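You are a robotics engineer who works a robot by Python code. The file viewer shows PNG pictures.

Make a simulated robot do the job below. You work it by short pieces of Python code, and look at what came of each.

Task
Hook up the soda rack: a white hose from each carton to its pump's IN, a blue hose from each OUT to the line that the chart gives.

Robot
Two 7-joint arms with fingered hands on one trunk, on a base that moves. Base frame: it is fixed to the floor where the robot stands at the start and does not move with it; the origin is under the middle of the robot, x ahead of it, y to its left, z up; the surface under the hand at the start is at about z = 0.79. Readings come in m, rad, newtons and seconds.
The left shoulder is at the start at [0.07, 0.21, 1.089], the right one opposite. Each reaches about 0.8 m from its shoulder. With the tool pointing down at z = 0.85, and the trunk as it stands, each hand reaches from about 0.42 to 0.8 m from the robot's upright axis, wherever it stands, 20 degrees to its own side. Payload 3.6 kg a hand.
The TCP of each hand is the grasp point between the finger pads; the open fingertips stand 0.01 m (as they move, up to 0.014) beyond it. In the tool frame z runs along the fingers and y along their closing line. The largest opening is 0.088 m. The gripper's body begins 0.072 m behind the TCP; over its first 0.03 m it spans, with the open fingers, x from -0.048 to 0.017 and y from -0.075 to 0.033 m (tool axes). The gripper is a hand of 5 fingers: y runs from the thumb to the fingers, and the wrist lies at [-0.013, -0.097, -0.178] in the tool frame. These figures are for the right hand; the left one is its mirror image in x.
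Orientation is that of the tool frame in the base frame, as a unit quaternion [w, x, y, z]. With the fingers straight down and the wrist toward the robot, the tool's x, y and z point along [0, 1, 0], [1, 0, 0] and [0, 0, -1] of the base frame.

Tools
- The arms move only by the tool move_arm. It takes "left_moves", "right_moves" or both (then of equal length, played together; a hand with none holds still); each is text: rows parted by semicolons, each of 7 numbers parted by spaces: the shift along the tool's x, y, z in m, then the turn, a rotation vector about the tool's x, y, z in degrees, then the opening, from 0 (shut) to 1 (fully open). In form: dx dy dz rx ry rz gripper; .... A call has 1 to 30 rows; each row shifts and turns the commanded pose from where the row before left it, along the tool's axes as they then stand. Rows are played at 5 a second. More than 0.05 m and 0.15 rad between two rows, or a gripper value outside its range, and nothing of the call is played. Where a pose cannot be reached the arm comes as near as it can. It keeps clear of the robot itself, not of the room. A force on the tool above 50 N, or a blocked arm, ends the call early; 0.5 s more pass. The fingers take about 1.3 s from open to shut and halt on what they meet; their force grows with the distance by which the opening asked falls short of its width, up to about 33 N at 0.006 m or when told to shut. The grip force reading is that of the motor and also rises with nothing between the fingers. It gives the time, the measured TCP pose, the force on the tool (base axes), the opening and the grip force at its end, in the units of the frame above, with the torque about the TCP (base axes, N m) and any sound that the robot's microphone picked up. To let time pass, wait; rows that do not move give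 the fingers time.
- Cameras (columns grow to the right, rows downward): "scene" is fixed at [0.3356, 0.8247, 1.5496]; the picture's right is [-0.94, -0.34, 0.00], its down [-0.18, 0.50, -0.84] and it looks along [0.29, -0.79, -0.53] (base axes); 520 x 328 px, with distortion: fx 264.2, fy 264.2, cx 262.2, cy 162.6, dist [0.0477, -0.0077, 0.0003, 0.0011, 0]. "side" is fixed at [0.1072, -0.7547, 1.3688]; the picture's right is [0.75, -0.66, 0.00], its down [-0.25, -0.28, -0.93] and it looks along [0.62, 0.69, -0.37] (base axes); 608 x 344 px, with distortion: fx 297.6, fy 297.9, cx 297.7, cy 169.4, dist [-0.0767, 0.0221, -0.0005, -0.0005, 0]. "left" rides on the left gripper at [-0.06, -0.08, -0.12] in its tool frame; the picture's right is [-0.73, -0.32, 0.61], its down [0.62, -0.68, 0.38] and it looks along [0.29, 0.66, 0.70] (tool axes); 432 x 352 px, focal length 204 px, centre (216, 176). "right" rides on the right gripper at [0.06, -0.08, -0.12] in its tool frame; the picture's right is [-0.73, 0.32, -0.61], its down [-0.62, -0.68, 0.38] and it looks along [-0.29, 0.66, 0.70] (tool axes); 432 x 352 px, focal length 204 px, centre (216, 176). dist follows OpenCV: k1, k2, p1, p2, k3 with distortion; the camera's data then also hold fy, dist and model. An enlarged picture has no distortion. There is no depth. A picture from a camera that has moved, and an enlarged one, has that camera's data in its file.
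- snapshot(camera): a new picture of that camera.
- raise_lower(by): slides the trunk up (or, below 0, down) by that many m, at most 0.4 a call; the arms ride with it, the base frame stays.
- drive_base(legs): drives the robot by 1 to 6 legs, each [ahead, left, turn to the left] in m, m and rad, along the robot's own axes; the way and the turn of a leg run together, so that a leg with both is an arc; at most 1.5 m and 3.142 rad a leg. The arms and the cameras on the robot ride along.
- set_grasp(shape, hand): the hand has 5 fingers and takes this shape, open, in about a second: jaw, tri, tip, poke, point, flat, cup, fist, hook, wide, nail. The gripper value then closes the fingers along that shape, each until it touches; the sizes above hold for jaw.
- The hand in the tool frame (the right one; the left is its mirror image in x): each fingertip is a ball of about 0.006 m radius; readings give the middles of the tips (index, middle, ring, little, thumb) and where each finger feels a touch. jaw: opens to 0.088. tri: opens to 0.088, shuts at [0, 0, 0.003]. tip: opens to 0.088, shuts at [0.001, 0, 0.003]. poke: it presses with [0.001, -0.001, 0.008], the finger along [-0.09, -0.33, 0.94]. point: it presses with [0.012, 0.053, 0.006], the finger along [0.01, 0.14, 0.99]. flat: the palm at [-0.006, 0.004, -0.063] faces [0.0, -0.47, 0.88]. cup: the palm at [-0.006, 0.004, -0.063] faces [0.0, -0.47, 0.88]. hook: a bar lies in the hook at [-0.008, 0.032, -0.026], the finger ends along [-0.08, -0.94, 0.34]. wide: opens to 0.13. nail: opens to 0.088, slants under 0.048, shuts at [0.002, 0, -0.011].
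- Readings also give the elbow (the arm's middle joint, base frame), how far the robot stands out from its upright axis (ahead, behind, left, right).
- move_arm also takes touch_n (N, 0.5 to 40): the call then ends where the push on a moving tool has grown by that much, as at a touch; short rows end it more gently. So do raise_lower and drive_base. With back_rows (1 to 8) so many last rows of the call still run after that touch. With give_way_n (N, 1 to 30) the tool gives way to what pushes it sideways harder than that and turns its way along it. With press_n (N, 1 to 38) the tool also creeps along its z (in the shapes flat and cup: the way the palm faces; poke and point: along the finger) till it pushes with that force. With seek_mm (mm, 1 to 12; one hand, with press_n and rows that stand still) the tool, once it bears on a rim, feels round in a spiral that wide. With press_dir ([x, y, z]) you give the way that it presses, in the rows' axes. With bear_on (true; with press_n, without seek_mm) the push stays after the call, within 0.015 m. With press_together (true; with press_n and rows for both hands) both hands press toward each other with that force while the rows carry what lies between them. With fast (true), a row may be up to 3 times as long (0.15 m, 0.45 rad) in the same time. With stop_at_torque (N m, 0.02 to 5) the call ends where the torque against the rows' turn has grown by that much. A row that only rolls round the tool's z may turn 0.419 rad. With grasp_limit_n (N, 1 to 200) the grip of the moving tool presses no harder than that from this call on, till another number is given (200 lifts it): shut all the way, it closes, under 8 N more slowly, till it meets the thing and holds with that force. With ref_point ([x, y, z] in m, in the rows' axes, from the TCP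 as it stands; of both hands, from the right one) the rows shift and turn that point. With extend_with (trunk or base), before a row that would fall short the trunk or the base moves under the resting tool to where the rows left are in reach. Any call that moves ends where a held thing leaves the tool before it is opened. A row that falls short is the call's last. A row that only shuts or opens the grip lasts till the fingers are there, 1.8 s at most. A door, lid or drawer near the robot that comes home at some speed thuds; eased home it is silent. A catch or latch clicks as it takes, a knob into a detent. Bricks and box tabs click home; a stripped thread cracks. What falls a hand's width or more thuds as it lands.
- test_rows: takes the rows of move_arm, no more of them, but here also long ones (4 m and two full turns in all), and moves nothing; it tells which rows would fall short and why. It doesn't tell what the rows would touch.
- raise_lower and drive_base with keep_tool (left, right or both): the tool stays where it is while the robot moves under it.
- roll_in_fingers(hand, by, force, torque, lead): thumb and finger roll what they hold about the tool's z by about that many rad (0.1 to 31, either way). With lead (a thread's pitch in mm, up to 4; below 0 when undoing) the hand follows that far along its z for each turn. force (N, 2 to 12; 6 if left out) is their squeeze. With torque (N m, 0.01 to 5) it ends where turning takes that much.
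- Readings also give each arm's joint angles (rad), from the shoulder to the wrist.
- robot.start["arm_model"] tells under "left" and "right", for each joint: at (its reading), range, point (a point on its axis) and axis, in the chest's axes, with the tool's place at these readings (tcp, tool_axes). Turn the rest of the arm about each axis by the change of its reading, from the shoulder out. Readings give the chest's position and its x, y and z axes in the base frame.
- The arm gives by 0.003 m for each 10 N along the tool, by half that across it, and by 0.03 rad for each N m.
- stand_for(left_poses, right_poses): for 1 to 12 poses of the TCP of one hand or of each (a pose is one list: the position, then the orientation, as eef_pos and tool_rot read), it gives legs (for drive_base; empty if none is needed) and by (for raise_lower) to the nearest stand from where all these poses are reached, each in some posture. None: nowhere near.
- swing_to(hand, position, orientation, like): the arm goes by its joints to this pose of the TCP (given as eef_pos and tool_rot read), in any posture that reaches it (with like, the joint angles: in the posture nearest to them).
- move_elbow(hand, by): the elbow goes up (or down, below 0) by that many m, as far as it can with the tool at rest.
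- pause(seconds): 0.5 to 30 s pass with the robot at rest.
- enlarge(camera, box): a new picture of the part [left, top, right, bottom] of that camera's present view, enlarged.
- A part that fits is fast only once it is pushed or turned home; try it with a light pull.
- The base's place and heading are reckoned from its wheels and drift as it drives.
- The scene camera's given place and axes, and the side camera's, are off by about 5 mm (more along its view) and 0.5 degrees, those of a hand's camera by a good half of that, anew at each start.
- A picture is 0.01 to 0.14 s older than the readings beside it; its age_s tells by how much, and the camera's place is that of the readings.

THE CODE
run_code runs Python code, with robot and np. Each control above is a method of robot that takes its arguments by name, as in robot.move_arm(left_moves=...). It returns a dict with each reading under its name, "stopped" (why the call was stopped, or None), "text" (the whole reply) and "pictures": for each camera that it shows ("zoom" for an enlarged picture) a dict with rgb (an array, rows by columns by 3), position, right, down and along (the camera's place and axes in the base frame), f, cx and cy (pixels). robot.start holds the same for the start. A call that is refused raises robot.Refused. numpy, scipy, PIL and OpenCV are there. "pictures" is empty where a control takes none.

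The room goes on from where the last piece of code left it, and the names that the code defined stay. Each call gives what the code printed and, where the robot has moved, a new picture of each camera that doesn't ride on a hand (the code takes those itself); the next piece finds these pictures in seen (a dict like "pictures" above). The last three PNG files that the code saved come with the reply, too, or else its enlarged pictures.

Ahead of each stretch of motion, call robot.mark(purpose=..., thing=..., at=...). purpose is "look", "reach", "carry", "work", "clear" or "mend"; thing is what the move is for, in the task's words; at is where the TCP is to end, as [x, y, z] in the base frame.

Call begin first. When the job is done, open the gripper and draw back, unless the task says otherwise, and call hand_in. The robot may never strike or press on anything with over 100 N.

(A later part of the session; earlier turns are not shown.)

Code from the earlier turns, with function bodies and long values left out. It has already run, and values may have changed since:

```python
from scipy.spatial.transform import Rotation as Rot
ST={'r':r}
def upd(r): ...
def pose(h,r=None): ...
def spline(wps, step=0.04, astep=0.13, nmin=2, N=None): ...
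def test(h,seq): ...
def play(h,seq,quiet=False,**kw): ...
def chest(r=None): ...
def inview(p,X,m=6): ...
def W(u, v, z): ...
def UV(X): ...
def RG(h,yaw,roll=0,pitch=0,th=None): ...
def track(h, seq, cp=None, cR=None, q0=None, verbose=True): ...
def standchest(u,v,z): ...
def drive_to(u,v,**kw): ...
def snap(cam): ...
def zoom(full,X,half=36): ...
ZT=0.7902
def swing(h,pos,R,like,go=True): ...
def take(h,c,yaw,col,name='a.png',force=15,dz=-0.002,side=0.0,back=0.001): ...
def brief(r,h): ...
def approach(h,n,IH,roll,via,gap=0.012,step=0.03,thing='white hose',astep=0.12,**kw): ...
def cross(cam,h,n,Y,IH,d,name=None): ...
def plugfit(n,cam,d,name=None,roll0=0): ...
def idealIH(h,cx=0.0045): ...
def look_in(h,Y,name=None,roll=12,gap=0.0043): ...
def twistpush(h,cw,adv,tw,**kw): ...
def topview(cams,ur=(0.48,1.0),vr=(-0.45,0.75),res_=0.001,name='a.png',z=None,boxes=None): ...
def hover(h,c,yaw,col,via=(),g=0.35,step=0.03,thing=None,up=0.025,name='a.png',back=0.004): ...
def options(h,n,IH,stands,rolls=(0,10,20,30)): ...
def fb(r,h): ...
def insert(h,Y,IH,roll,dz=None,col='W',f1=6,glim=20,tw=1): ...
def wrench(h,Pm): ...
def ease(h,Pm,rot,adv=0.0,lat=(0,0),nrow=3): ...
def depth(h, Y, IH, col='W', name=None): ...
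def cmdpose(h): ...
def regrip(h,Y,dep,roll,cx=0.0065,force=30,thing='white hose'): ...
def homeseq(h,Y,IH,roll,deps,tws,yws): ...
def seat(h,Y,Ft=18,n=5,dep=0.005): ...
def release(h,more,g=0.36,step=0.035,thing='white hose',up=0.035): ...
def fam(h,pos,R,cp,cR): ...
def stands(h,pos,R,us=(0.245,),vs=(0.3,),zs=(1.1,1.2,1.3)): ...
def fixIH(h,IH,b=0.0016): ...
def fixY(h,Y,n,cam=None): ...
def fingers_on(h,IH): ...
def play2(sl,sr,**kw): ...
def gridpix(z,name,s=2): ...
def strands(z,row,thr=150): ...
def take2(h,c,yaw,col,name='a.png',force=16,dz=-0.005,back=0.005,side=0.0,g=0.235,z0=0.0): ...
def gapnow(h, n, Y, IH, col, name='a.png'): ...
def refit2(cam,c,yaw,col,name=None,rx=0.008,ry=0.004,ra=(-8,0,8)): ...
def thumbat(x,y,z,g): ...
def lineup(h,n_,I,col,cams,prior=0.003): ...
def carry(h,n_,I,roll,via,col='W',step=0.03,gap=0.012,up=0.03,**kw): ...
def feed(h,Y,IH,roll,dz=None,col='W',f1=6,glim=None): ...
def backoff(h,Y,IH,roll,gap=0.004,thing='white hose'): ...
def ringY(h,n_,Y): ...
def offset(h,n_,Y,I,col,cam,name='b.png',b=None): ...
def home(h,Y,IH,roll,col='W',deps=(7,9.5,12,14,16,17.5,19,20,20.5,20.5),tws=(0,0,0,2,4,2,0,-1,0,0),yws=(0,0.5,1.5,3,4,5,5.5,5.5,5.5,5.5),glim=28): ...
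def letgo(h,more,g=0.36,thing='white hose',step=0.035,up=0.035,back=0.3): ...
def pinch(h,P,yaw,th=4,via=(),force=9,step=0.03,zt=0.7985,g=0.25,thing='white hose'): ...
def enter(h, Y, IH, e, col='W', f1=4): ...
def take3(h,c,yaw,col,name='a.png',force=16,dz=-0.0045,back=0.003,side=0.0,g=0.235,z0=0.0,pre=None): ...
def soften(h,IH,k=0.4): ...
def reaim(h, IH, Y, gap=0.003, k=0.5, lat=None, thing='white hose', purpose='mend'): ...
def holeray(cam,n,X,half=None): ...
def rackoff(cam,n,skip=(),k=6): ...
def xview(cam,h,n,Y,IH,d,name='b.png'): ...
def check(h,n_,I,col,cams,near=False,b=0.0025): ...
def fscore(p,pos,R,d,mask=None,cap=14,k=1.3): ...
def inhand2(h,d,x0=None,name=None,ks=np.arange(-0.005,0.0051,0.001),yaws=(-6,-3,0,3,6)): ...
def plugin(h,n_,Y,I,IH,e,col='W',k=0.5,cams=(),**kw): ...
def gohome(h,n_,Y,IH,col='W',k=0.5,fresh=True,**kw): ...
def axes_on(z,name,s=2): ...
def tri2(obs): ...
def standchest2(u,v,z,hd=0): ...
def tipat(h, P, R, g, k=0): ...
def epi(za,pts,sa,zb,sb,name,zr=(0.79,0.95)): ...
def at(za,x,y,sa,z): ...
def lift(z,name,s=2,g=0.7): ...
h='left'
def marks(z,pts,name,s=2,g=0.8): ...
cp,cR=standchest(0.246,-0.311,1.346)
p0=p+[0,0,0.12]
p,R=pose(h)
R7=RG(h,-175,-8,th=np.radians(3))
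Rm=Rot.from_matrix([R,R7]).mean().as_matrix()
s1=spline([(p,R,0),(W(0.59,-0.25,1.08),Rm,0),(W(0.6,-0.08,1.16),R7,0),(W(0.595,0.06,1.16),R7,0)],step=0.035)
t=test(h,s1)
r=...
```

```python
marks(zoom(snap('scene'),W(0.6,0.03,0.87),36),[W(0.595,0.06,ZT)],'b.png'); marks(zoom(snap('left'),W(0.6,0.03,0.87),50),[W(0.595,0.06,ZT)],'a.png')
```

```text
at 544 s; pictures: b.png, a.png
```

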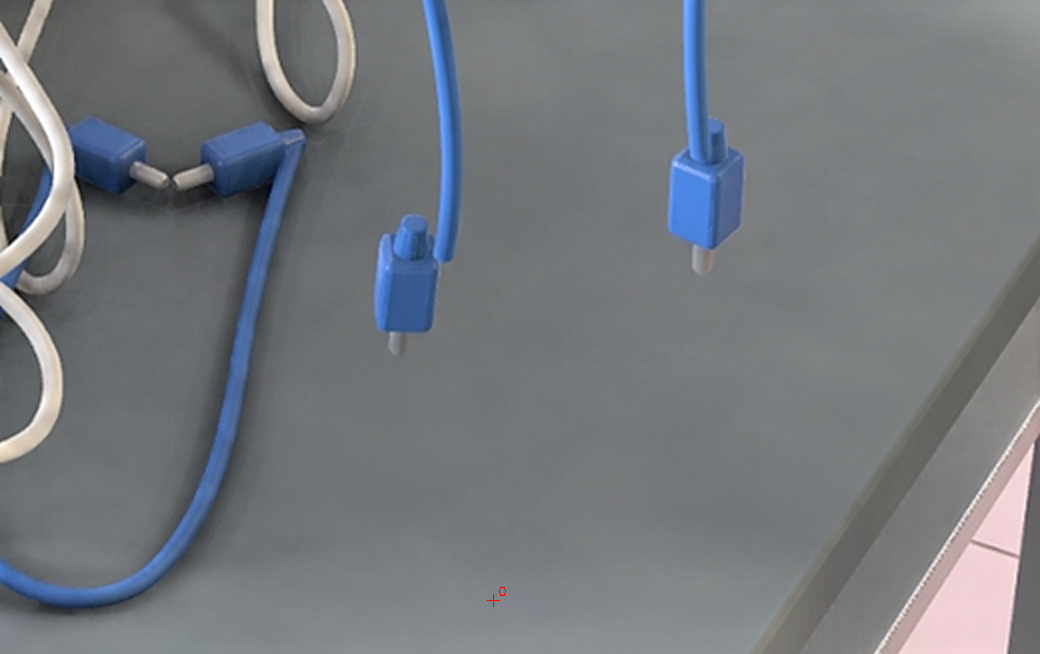

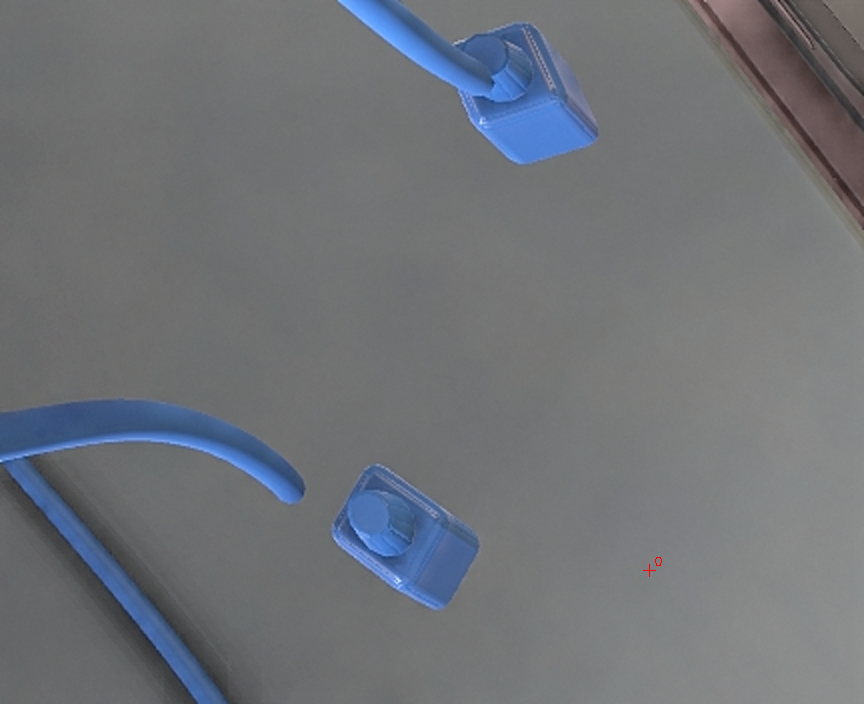

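```python
p,R=pose(h); u_=0.61
arc=[(p,R,0)]+[(W(u_,0.075-0.345*np.sin(a),0.803+0.325*np.cos(a)),R7,0) for a in np.radians([10,25,42,60,78,90])]
s2=spline(arc,step=0.03); track(h,s2); t=test(h,s2); print(t[:250])
if t.startswith('every'): r=play(h,s2)
topview(['scene'],ur=(0.5,0.85),vr=(-0.4,0.2),res_=0.0006,name='a.png'); marks(snap('left'),[],'b.png')
```

```text
margins [23, 28, 27, 23, 23, 28, 32, 36, 38, 40, 42, 46, 51, 57, 61, 64, 68, 72, 70, 66] max step 0.2 end [ 0.44  0.56 -1.2   1.42  1.48 -0.65 -1.12]
every row is in reach
left fingertips at the last pose, as now bent (base frame): [[0.548, -0.351, 0.799], [0.564, -0.356, 0.797], [0.581, -0.344, 0.854], [0.591, -0.343, 0.858], [0.556, -0.356, 0.799]]
l t552.8 at [ 0.6097 -0.2708  0.8007] F [-0.4 -0.1  1.8] w 0.0001 gf 6.1 q [ 0.28  0.48 -0.94  1.42  1.32 -0.81 -1.16] chest z 1.347 
   off aim [-0.4 -0.7 -2.3] [ 0.21 -0.06  0.13]
at 553 s; pictures: scene, side, a.png, b.png
```

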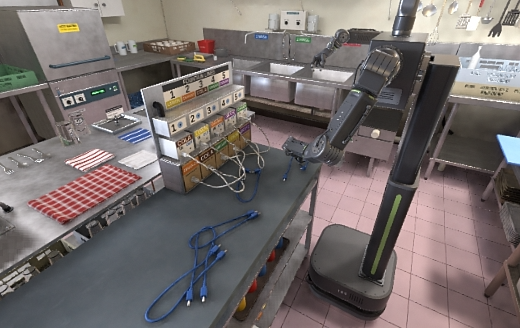

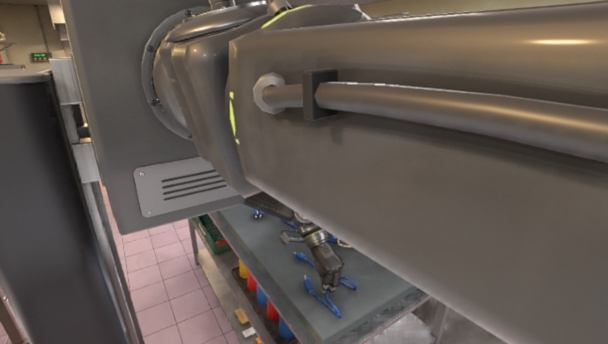

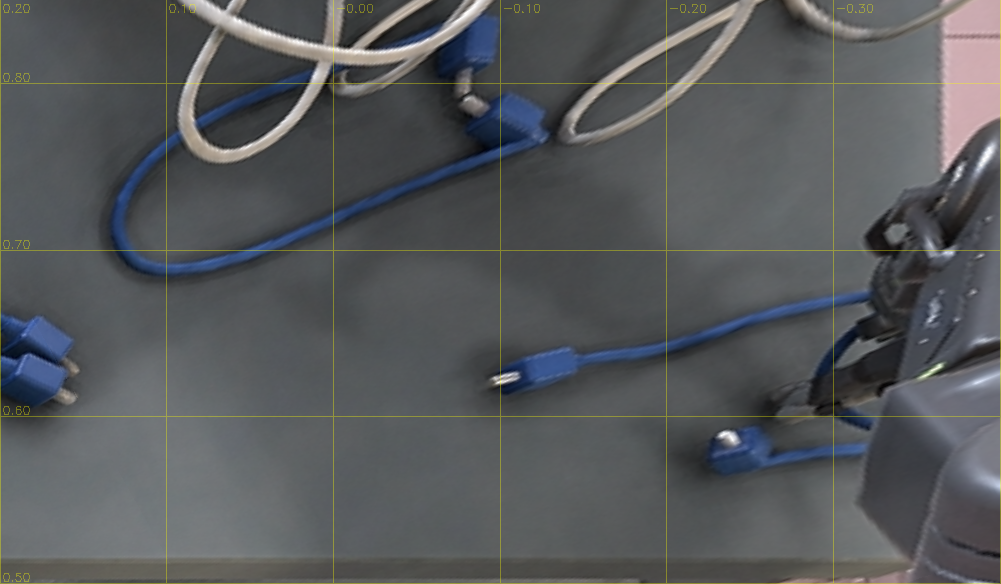

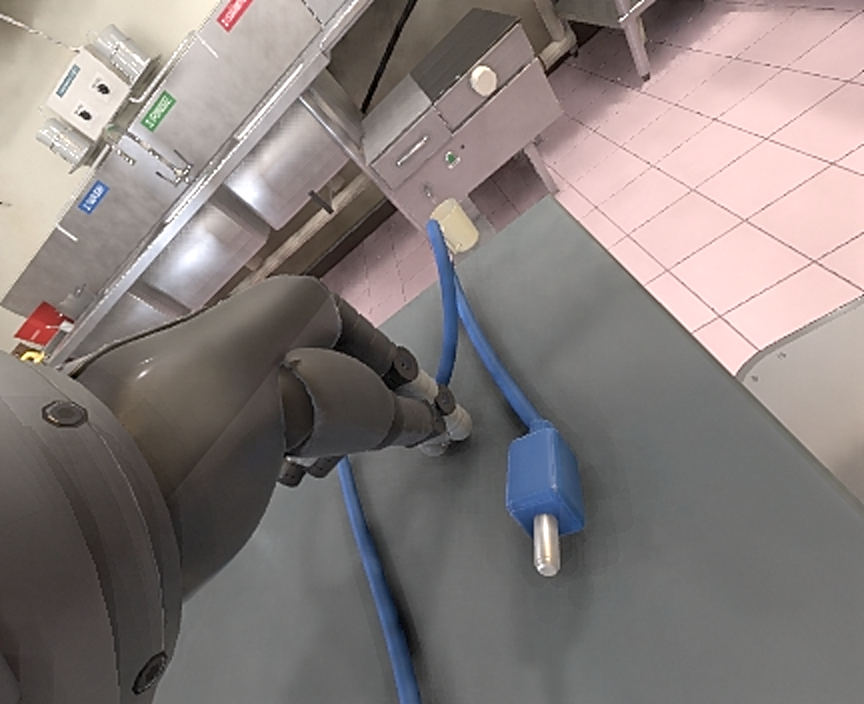

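```python
p,R=pose(h); R8=RG(h,-175,15,th=np.radians(3))
seq=[(p,R,0)]+spline([(p+[0,0,0.003],R,0),(p+[0,0,0.03],R,0),(W(0.625,-0.31,0.885),R8,0),(W(0.64,-0.37,0.885),R8,0)],step=0.02)+[(W(0.64,-0.37,0.885),R8,0.04)]
track(h,seq); t=test(h,seq); print(t[:100])
if t.startswith('every'): r=play(h,seq)
marks(zoom(snap('side'),W(0.62,-0.28,0.82),60),[],'a.png',s=1.6); marks(snap('left'),[],'b.png'); marks(zoom(snap('scene'),W(0.62,-0.28,0.82),30),[],'c.png',s=1.6)
```

```text
margins [62, 61, 63, 61, 52, 40, 31, 35, 34, 33, 33, 33] max step 0.24 end [ 0.81  0.24 -1.43  1.45  1.   -1.08 -0.29]
every row is in reach
left fingertips at the last pose, as now bent (base frame): [[0.563, -0.454, 0
l t557.4 at [ 0.6409 -0.3693  0.885 ] F [ 0.4 -0.2  0.7] w 0.004 gf 0.1 q [ 0.68  0.21 -1.25  1.46  0.89 -1.19 -0.37] chest z 1.347 
   off aim [1.  0.5 0. ] [-0.03  0.17  0.11]
at 557 s; pictures: scene, side, a.png, b.png, c.png
```

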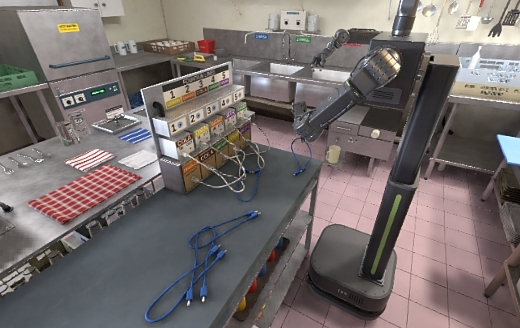

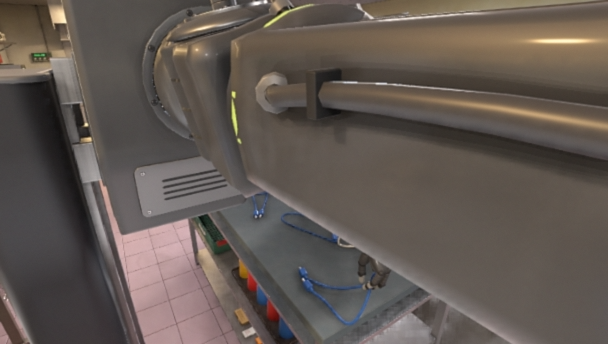

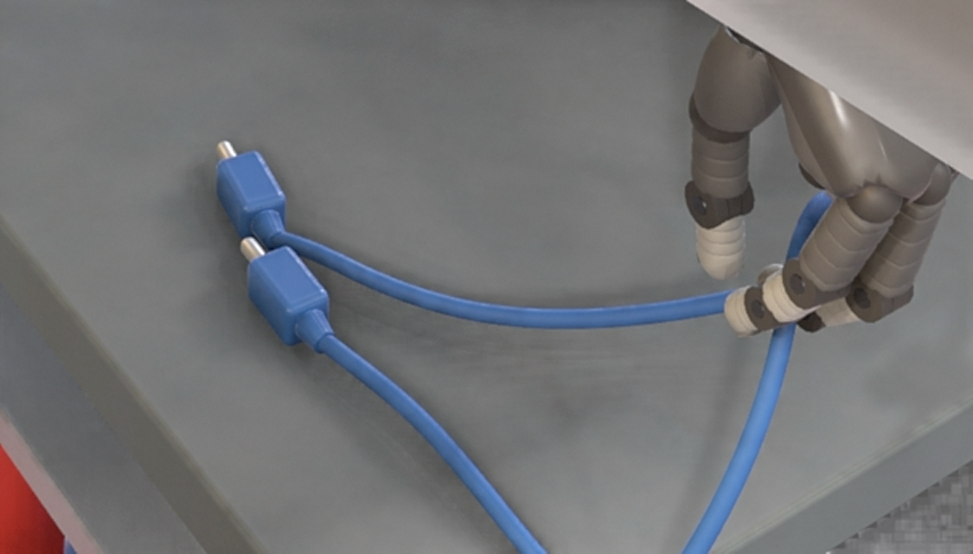

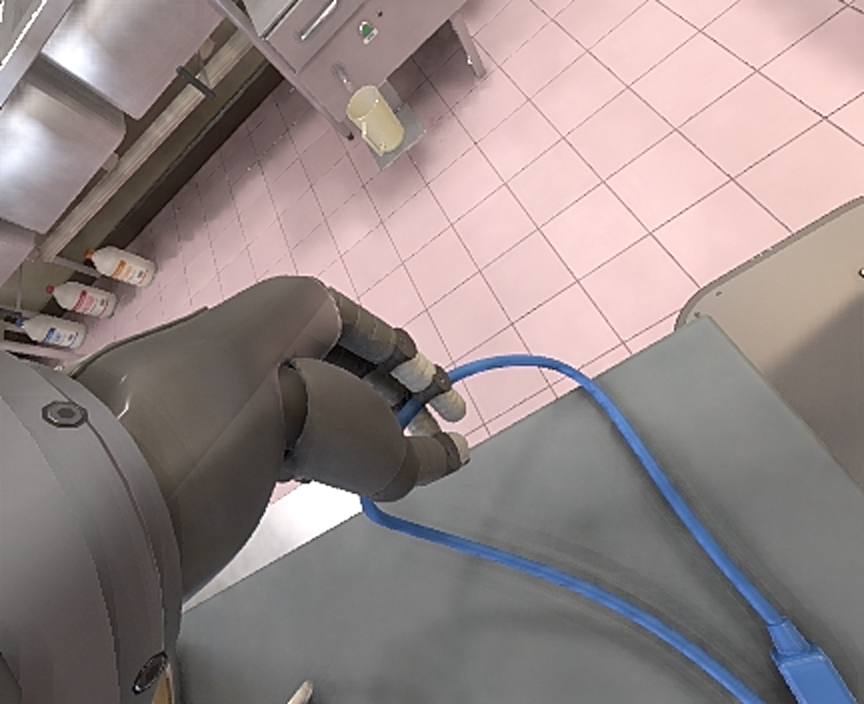

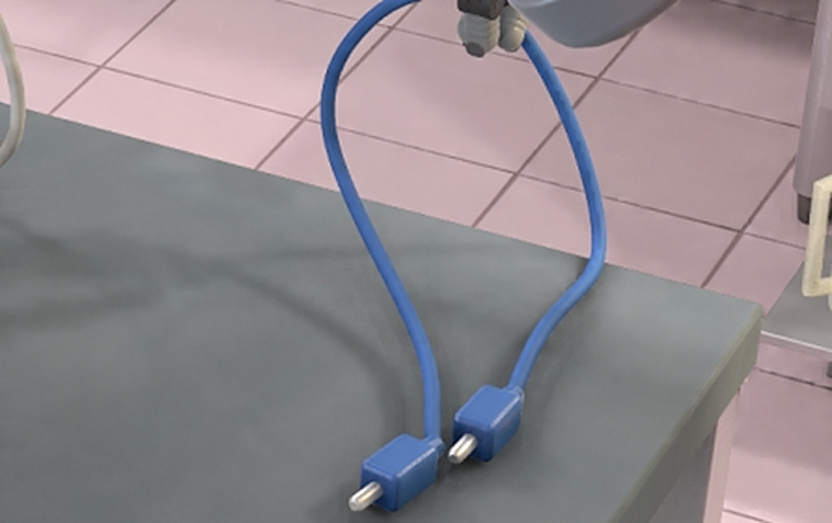

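```python
p,R=pose(h); R9=RG(h,-150,5,th=np.radians(5)); p9=W(0.69,-0.372,0.806)
seq=spline([(p,R,0.04),(W(0.67,-0.378,0.85),RG(h,-160,10,th=np.radians(4)),0.04),(p9,R9,0.04)],step=0.02)+[(p9,R9,0.3),(p9,R9,0.55),(p9,R9,0.55)]
seq+=spline([(p9,R9,0.55),(p9+[0,0,0.05],R9,0.55),(W(0.68,-0.30,0.93),RG(h,-145,0,th=np.radians(15)),0.45)],step=0.025)[1:]
track(h,seq); t=test(h,seq); print(t[:100])
robot.mark(purpose='clear',thing='blue hose',at=seq[-1][0].round(3).tolist())
if t.startswith('every'): r=play(h,seq)
marks(zoom(snap('side'),W(0.62,-0.28,0.82),70),[],'a.png',s=1.6); marks(snap('left'),[],'b.png'); topview(['scene'],ur=(0.5,0.85),vr=(-0.45,0.2),res_=0.0007,name='c.png')
```

```text
margins [29, 35, 44, 52, 53, 50, 48, 48, 48, 48, 51, 56, 58, 55, 55, 58, 60, 62] max step 0.1 end [ 0.74  0.6  -1.26  1.68  1.13 -0.79  0.03]
every row is in reach
left fingertips at the last pose, as now bent (base frame): [[0.616, -0.403, 0
l t562.4 at [ 0.6784 -0.2984  0.9317] F [ 0.1 -0.2  0. ] w 0.0396 gf 0.0 q [ 0.5   0.5  -0.93  1.69  1.01 -1.   -0.1 ] chest z 1.347 
   off aim [-1.3  1.8  1.7] [ 0.04 -0.01 -0.06]
at 565 s; pictures: scene, side, a.png, b.png, c.png
```

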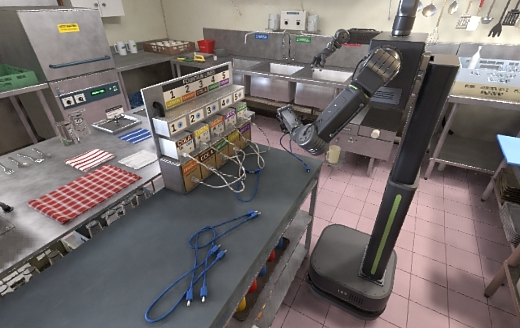

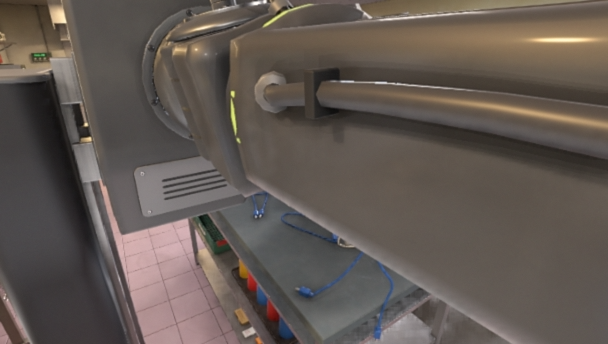

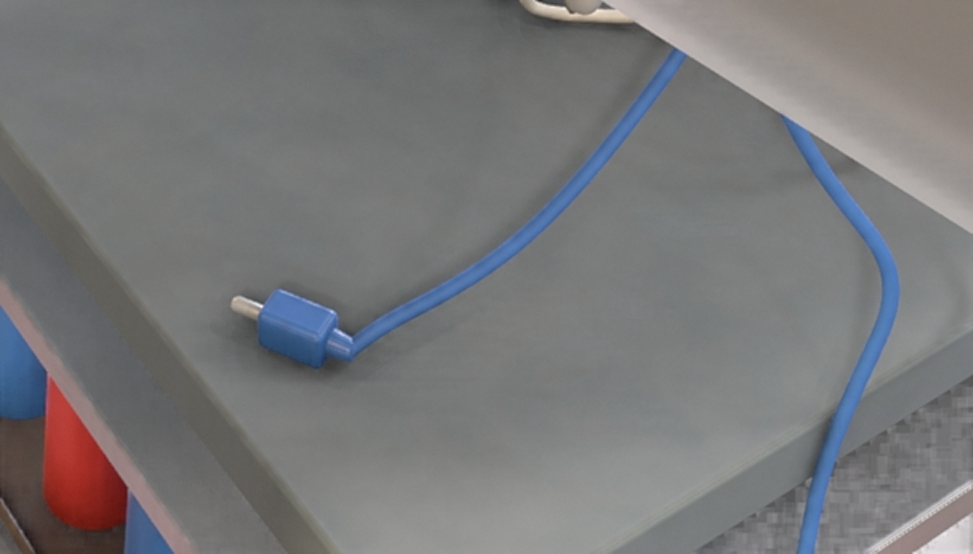

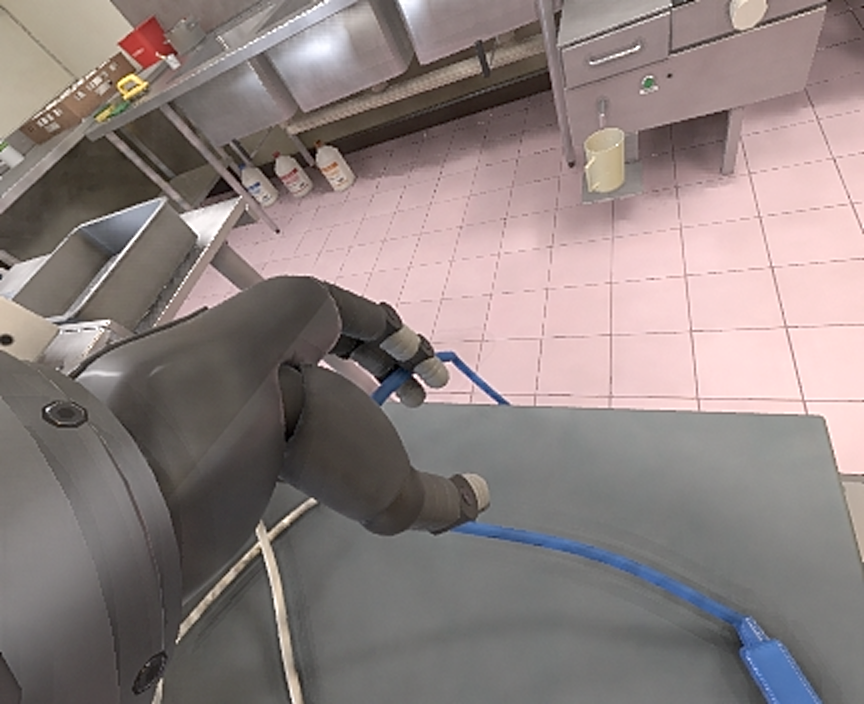

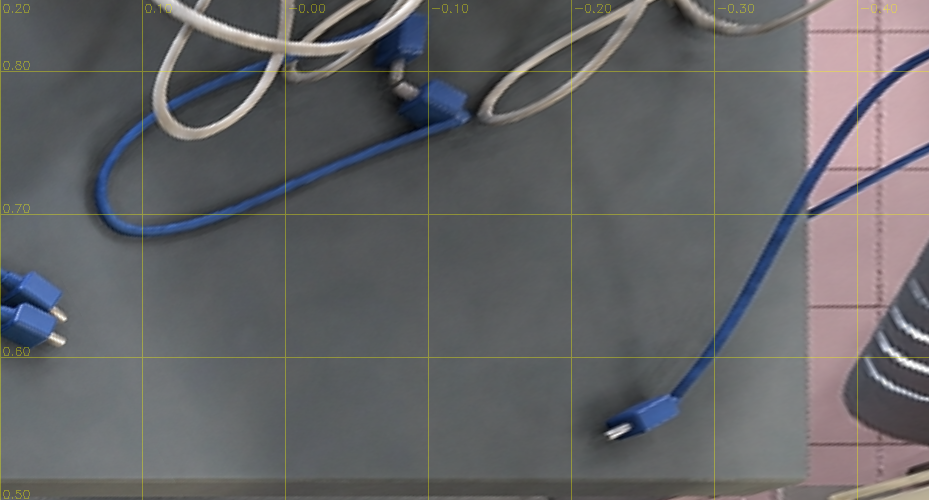

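```python
p,R=pose(h)
marks(zoom(snap('left'),p+R@np.array([0,0.025,-0.015]),40),[],'a.png',g=0.65); marks(zoom(snap('right'),p,36),[],'b.png',g=0.65) if inview(snap('right'),p) else print('no right'); marks(zoom(snap('scene'),p,30),[],'c.png',s=1.6,g=0.65)
print(ST['r']['left_fingertips'])
```

```text
no right
[[-0.0083, 0.0252, 0.0042], [0.0083, 0.0246, 0.0029], [0.0201, -0.0049, -0.0459], [0.0303, -0.0068, -0.0517], [0.0001, -0.0268, 0.0024]]
at 565 s; pictures: a.png, c.png
```

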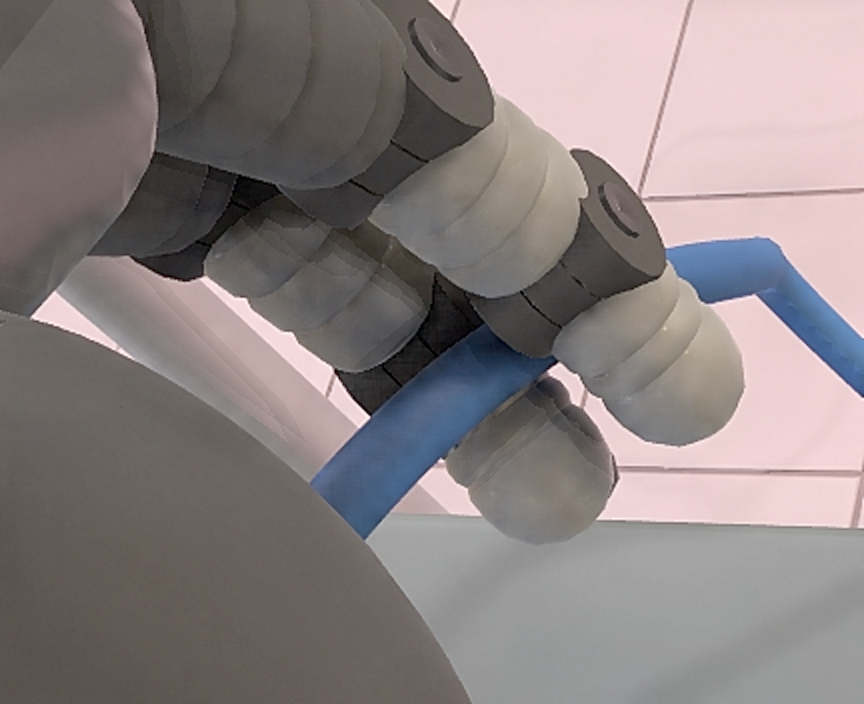

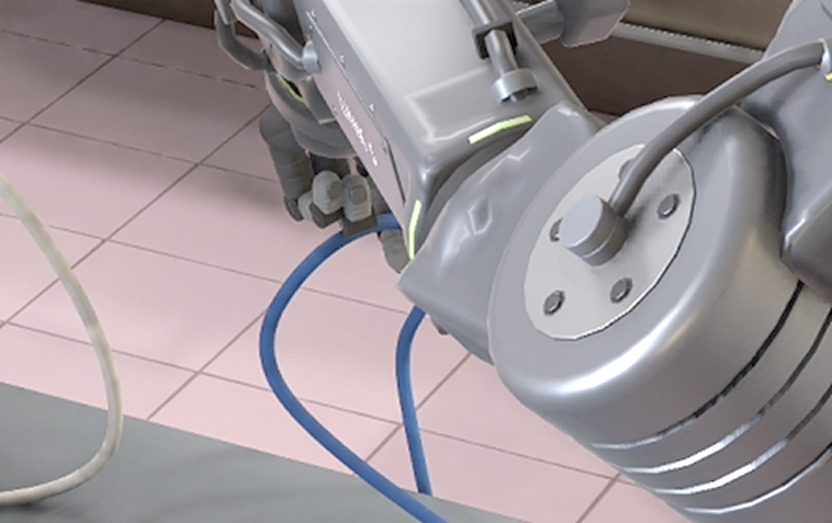

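```python
p,R=pose(h); cp,cR=chest()
for ya,ro,t_ in [(-70,0,20),(-70,-25,20),(-85,-25,20),(-85,-35,25),(-70,-35,30),(-100,-35,25)]:
    print(ya,ro,t_,[round(fam(h,W(u,v,z),RG(h,ya,ro,th=np.radians(t_)),cp,cR),2) for u,v,z in((0.6,0.07,1.16),(0.59,-0.1,1.06),(0.58,-0.18,0.95),(0.57,-0.22,0.85))])
fs=snap('side'); marks(zoom(fs,W(0.64,-0.38,0.74),51),[W(0.64,-0.38,0.79),W(0.64,-0.38,0.7)],'a.png',s=1.6)
```

```text
-70 0 20 [0.11, -0.12, 0.11, 0.2]
-70 -25 20 [-0.02, -0.11, -0.09, -0.05]
-85 -25 20 [0.13, -0.07, 0.26, 0.26]
-85 -35 25 [0.19, 0.03, 0.26, 0.2]
-70 -35 30 [0.08, 0.01, -0.0, -0.03]
-100 -35 25 [0.37, -0.17, 0.41, 0.38]
at 565 s; pictures: a.png
```

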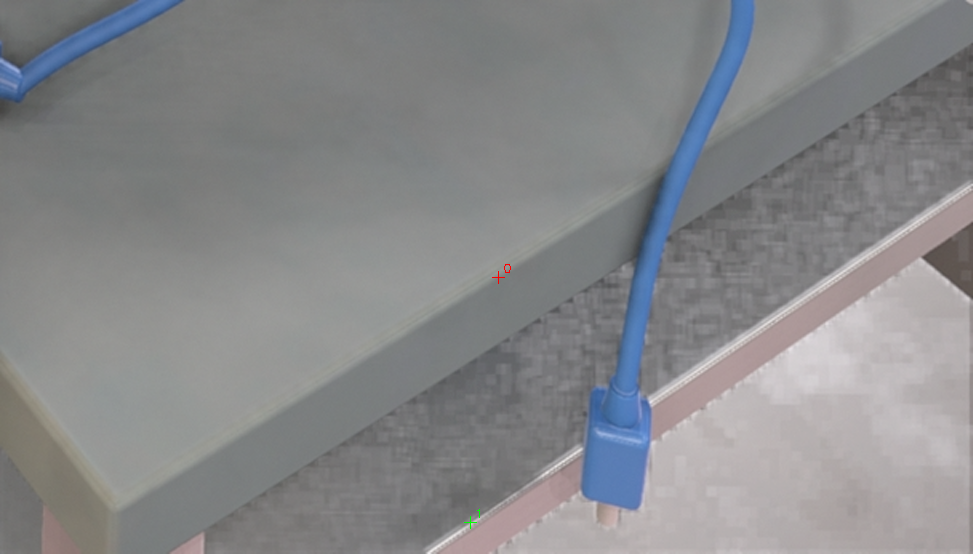

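```python
p,R=pose(h); Ra=RG(h,-140,0,th=np.radians(10)); Rb=RG(h,-75,0,th=np.radians(20))
s1=[(p,R,0.45),(p,R,0.0),(p,R,0.0)]+spline([(p,R,0),(W(0.68,-0.335,0.97),Ra,0),(W(0.68,-0.345,1.08),Ra,0),(W(0.68,-0.30,1.16),Ra,0),(W(0.68,-0.12,1.17),RG(h,-110,0,th=np.radians(15)),0),(W(0.61,0.08,1.16),Rb,0)],step=0.028)[1:]
track(h,s1); t=test(h,s1); print(t[:250],len(s1))
cp,cR=standchest(0.246,-0.45,1.347)
for ya,ro,t_ in [(-70,0,20),(-70,-25,20),(-60,-15,20),(-70,-35,30)]:
    print(ya,ro,t_,[round(fam(h,W(u,v,z),RG(h,ya,ro,th=np.radians(t_)),cp,cR),2) for u,v,z in((0.6,-0.07,1.07),(0.59,-0.16,1.0),(0.58,-0.21,0.92),(0.57,-0.24,0.85))])
```

```text
margins [43, 48, 46, 41, 39, 37, 36, 36, 37, 35, 33, 33, 36, 32, 28, 28, 26, 24, 22, 20, 19, 18, 18, 18, 18, 19, 19] max step 0.14 end [ 0.78  2.07 -1.14  2.31  1.42 -0.42  0.86]
every row is in reach
left fingertips at the last pose, as now bent (base frame): [[0.638, -0.013, 1.157], [0.637, 0.0, 1.152], [0.603, 0.026, 1.193], [0.6, 0.037, 1.196], [0.585, -0.012, 1.156]] 28
-70 0 20 [0.18, 0.1, 0.26, 0.47]
-70 -25 20 [0.13, 0.14, 0.15, 0.11]
-60 -15 20 [0.05, 0.06, 0.1, 0.09]
-70 -35 30 [0.06, 0.24, 0.1, 0.05]
at 565 s; pictures: scene, side
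```

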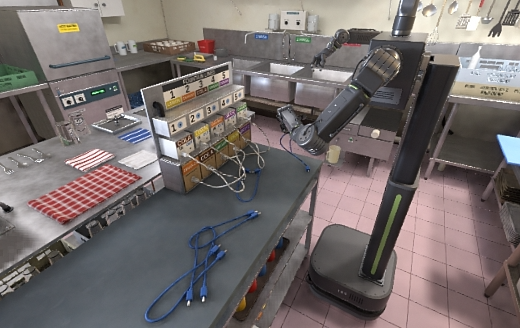

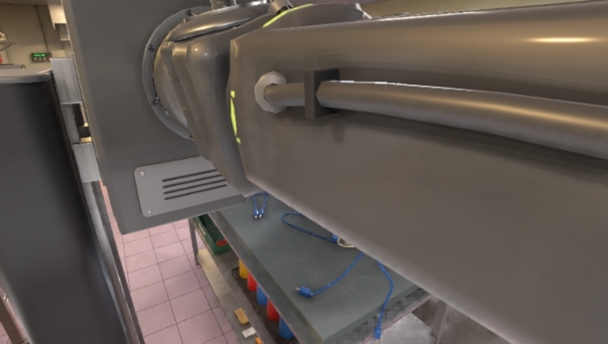

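```python
for ub,vb in ((0.15,-0.311),(0.15,-0.38),(0.15,-0.45),(0.1,-0.38)):
  cp,cR=standchest(ub,vb,1.347); print(ub,vb)
  for ya,ro,t_ in [(-70,0,20),(-70,-25,20),(-80,-30,20)]:
    print('  ',ya,ro,t_,[round(fam(h,W(u,v,z),RG(h,ya,ro,th=np.radians(t_)),cp,cR),2) for u,v,z in((0.6,0.07,1.16),(0.6,-0.07,1.07),(0.59,-0.16,1.0),(0.58,-0.21,0.92),(0.57,-0.24,0.85))])
p,R=pose(h)
s1=[(p,R,0.45),(p,R,0.0),(p,R,0.0)]+spline([(p,R,0),(W(0.68,-0.335,0.97),Ra,0),(W(0.68,-0.345,1.08),Ra,0),(W(0.685,-0.30,1.16),Ra,0),(W(0.70,-0.2,1.17),RG(h,-125,0,th=np.radians(15)),0)],step=0.026)[1:]
t=test(h,s1); print(t[:50])
robot.mark(purpose='mend',thing='blue hose',at=W(0.57,-0.24,0.85).round(3).tolist())
if t.startswith('every'): r=play(h,s1,grasp_limit_n=8)
marks(zoom(snap('scene'),W(0.68,-0.2,0.97),65),[],'b.png',s=1.6)
```

```text
0.15 -0.311
   -70 0 20 [0.36, 0.2, 0.28, 0.25, 0.33]
   -70 -25 20 [0.18, 0.12, 0.14, 0.16, 0.2]
   -80 -30 20 [0.26, 0.17, 0.3, 0.34, 0.33]
0.15 -0.38
   -70 0 20 [0.56, 0.29, 0.29, 0.4, 0.45]
   -70 -25 20 [0.37, 0.19, 0.27, 0.27, 0.26]
   -80 -30 20 [0.47, -0.23, 0.32, 0.44, 0.43]
0.15 -0.45
   -70 0 20 [0.77, 0.43, 0.36, 0.49, 0.62]
   -70 -25 20 [0.61, 0.32, 0.32, 0.41, 0.35]
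   -80 -30 20 [0.66, 0.38, 0.39, 0.54, 0.49]
0.1 -0.38
   -70 0 20 [0.63, 0.46, 0.46, 0.5, 0.52]
   -70 -25 20 [0.51, 0.34, 0.4, 0.38, 0.42]
   -80 -30 20 [0.6, 0.4, 0.45, 0.59, 0.55]
every row is in reach
left fingertips at the last 
l t570.2 at [ 0.7017 -0.2003  1.1693] F [ 0.9  0.6 -0.9] w 0.0 gf 7.9 q [ 1.11  0.99 -1.06  2.14  1.33 -1.11  0.56] chest z 1.346 
   off aim [ 1.6 -0.6 -0.7] [-0.37 -0.06 -0.18]
at 571 s; pictures: scene, side, b.png
```

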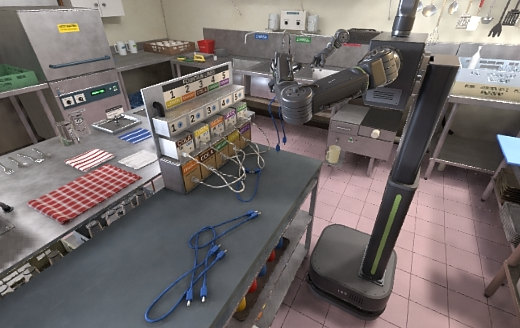

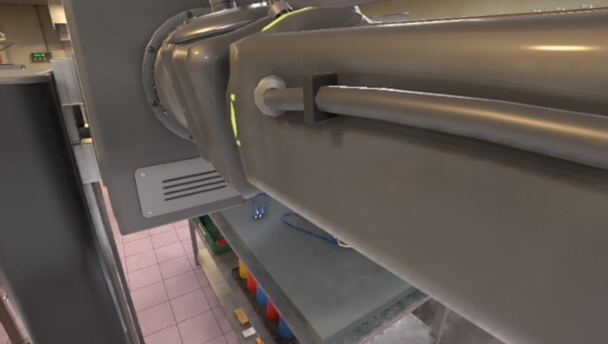

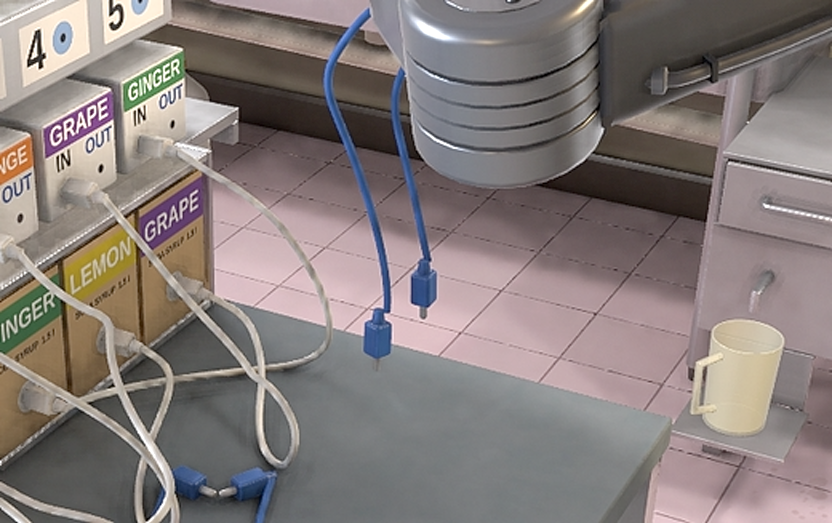

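```python
r=drive_to(0.145,-0.39); brief(r,h)
p,R=pose(h); Rb=RG(h,-68,0,th=np.radians(20))
s1=spline([(p,R,0),(W(0.595,-0.1,1.17),RG(h,-100,0,th=np.radians(18)),0),(W(0.59,0.06,1.16),Rb,0)],step=0.026,astep=0.1); track(h,s1); t=test(h,s1); print(t[:150],len(s1))
if t.startswith('every'): r=play(h,s1)
marks(zoom(snap('scene'),W(0.6,0.05,0.97),75),[W(0.59,0.06,ZT)],'b.png',s=1.6);  marks(snap('left'),[W(0.59,0.06,ZT)],'a.png')
```

```text
drove [-0.1   -0.079] 0 now [ 0.148 -0.391  1.346] hd -0.004 [0.0747, -0.3998, -0.157] t 576.3 
l t576.3 at [ 0.6013 -0.281   1.1688] F [ 0.4 -0.3 -0.1] w 0.0 gf 7.6 q [ 1.12  0.99 -1.06  2.14  1.33 -1.11  0.56] chest z 1.345 
margins [27, 29, 31, 33, 34, 34, 35, 37, 39, 41, 43, 46, 48, 51, 52] max step 0.14 end [ 0.48  1.9  -0.79  1.99  1.52 -0.49  0.85]
every row is in reach
left fingertips at the last pose, as now bent (base frame): [[0.589, -0.034, 1.16], [0.585, -0.022, 1.154], [0.574, 0.011, 1.204 16
l t580.1 at [0.5905 0.0603 1.1607] F [-0.3 -0.5 -0.2] w 0.0 gf 7.8 q [ 0.92  1.81 -1.1   1.99  1.44 -0.64  0.83] chest z 1.346 
   off aim [0.5 0.2 0.7] [-0.13 -0.36 -0.04]
at 581 s; pictures: scene, side, b.png, a.png
```

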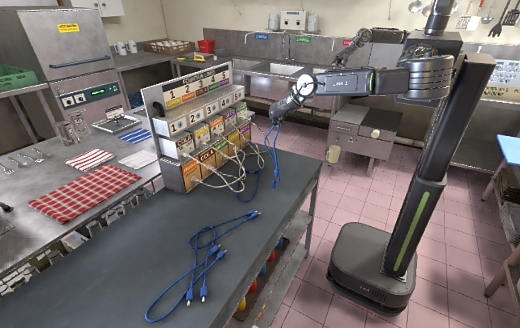

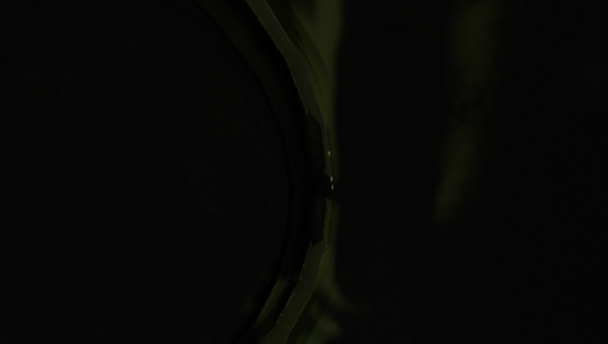

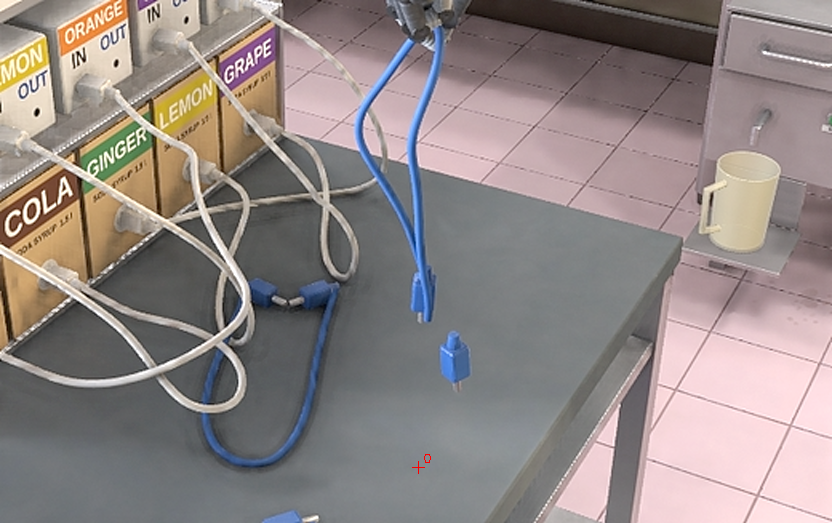

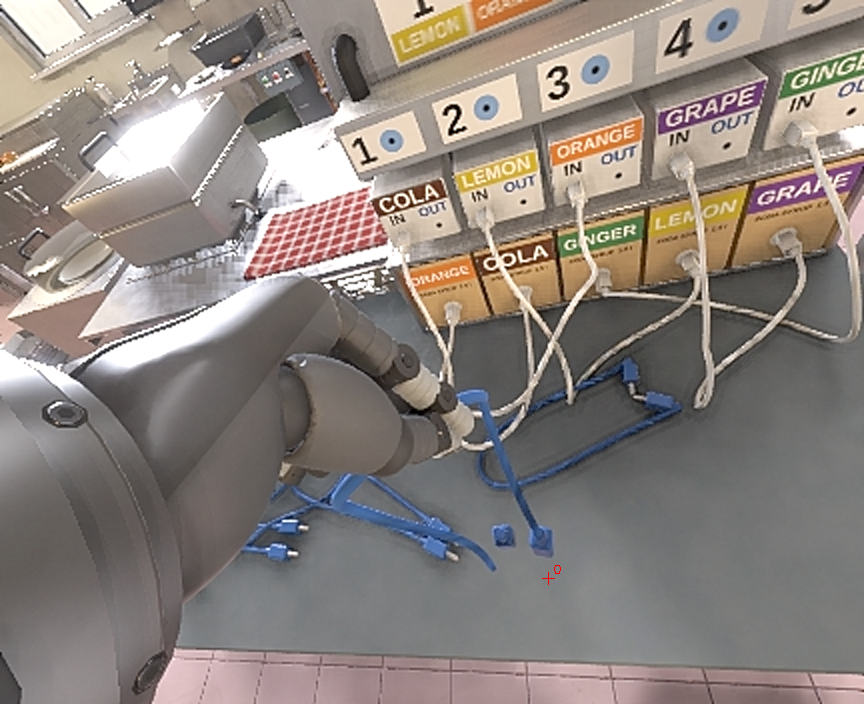

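```python
p,R=pose(h); Re=RG(h,-70,-20,th=np.radians(18)); sl=Slerp([0,1],Rot.from_matrix([Rb,Re])) if 'Slerp' in globals() else __import__('scipy.spatial.transform',fromlist=['Slerp']).Slerp([0,1],Rot.from_matrix([Rb,Re]))
arc=[(p,R,0)]+[(W(0.59-0.02*k,v,z),sl(k).as_matrix(),0) for k,v,z in [(0,0.04,1.11),(0,-0.04,1.065),(0.2,-0.125,0.99),(0.6,-0.19,0.905),(1,-0.225,0.84)]]
s2=spline(arc,step=0.025); track(h,s2); t=test(h,s2); print(t[:250])
if t.startswith('every'): r=play(h,s2)
topview(['scene'],ur=(0.5,0.85),vr=(-0.4,0.2),res_=0.0006,name='a.png'); marks(snap('left'),[],'b.png')
```

```text
margins [52, 51, 49, 46, 41, 37, 34, 32, 31, 31, 31, 33, 36, 39, 44, 48, 49, 50, 51, 51] max step 0.22 end [ 0.05  0.67 -1.    1.73 -0.75 -0.9   1.98]
every row is in reach
left fingertips at the last pose, as now bent (base frame): [[0.522, -0.312, 0.838], [0.522, -0.299, 0.833], [0.496, -0.271, 0.881], [0.493, -0.261, 0.881], [0.521, -0.305, 0.836]]
l t589.1 at [ 0.5685 -0.2254  0.8365] F [-0.1 -1.1  0. ] w 0.0 gf 8.0 q [ 0.38  0.76 -1.46  1.74 -0.67 -1.09  2.24] chest z 1.345 
   off aim [-1.5 -0.2 -3.5] [-0.01  0.15  0.21]
at 589 s; pictures: scene, side, a.png, b.png
```

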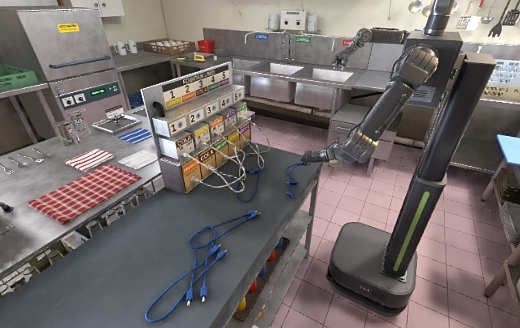

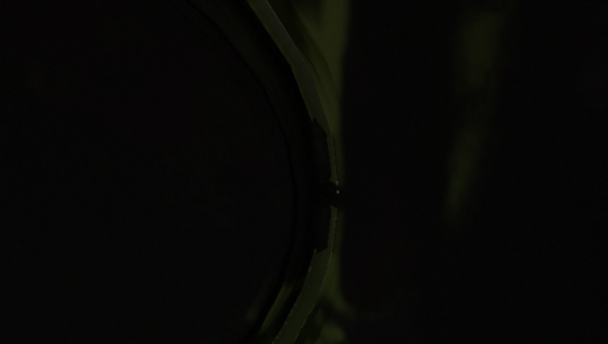

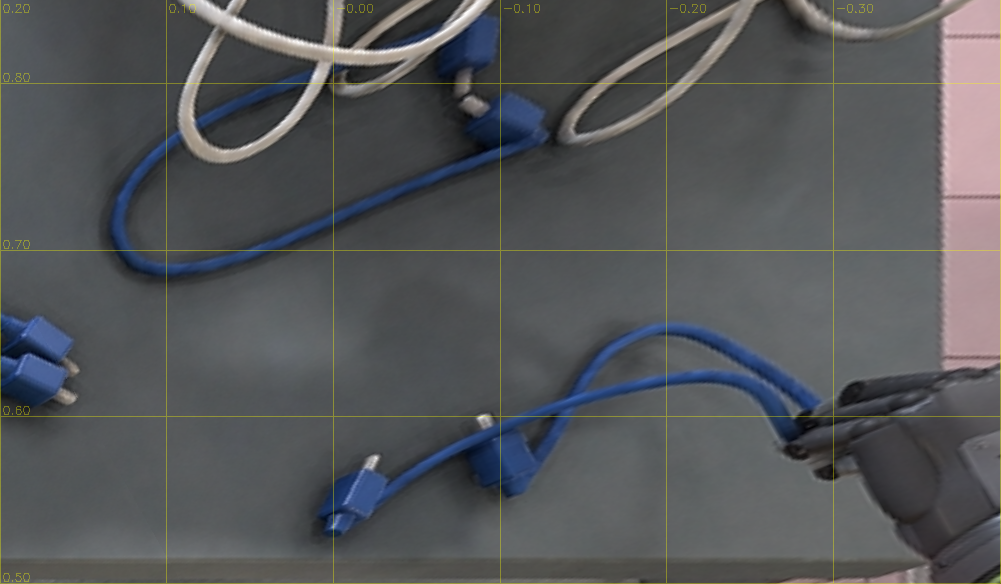

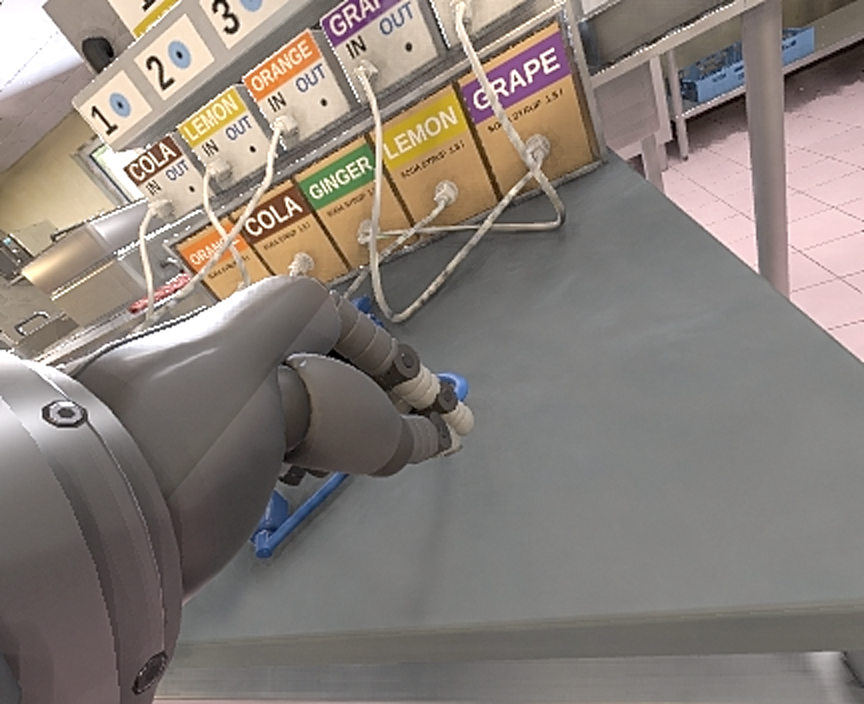

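```python
p,R=pose(h); Rf=RG(h,-78,-20,th=np.radians(18))
s2=spline([(p,R,0),(W(0.59,-0.28,0.833),Rf,0),(W(0.625,-0.325,0.83),Rf,0)],step=0.018); track(h,s2); t=test(h,s2); print(t[:50])
if t.startswith('every'): r=play(h,s2)
topview(['scene'],ur=(0.5,0.85),vr=(-0.4,0.2),res_=0.0006,name='a.png'); marks(snap('left'),[],'b.png')
```

```text
margins [36, 39, 43, 44, 44, 44, 45, 45] max step 0.05 end [ 0.51  0.49 -1.47  1.48 -0.59 -0.96  2.11]
every row is in reach
left fingertips at the last 
l t591.2 at [ 0.6241 -0.3258  0.8322] F [-0.6  0.   0. ] w 0.0 gf 7.6 q [ 0.51  0.5  -1.48  1.5  -0.58 -0.97  2.11] chest z 1.346 
   off aim [-1.  -0.7  2.2] [ 0.21  0.1  -0.08]
at 591 s; pictures: scene, side, a.png, b.png
```

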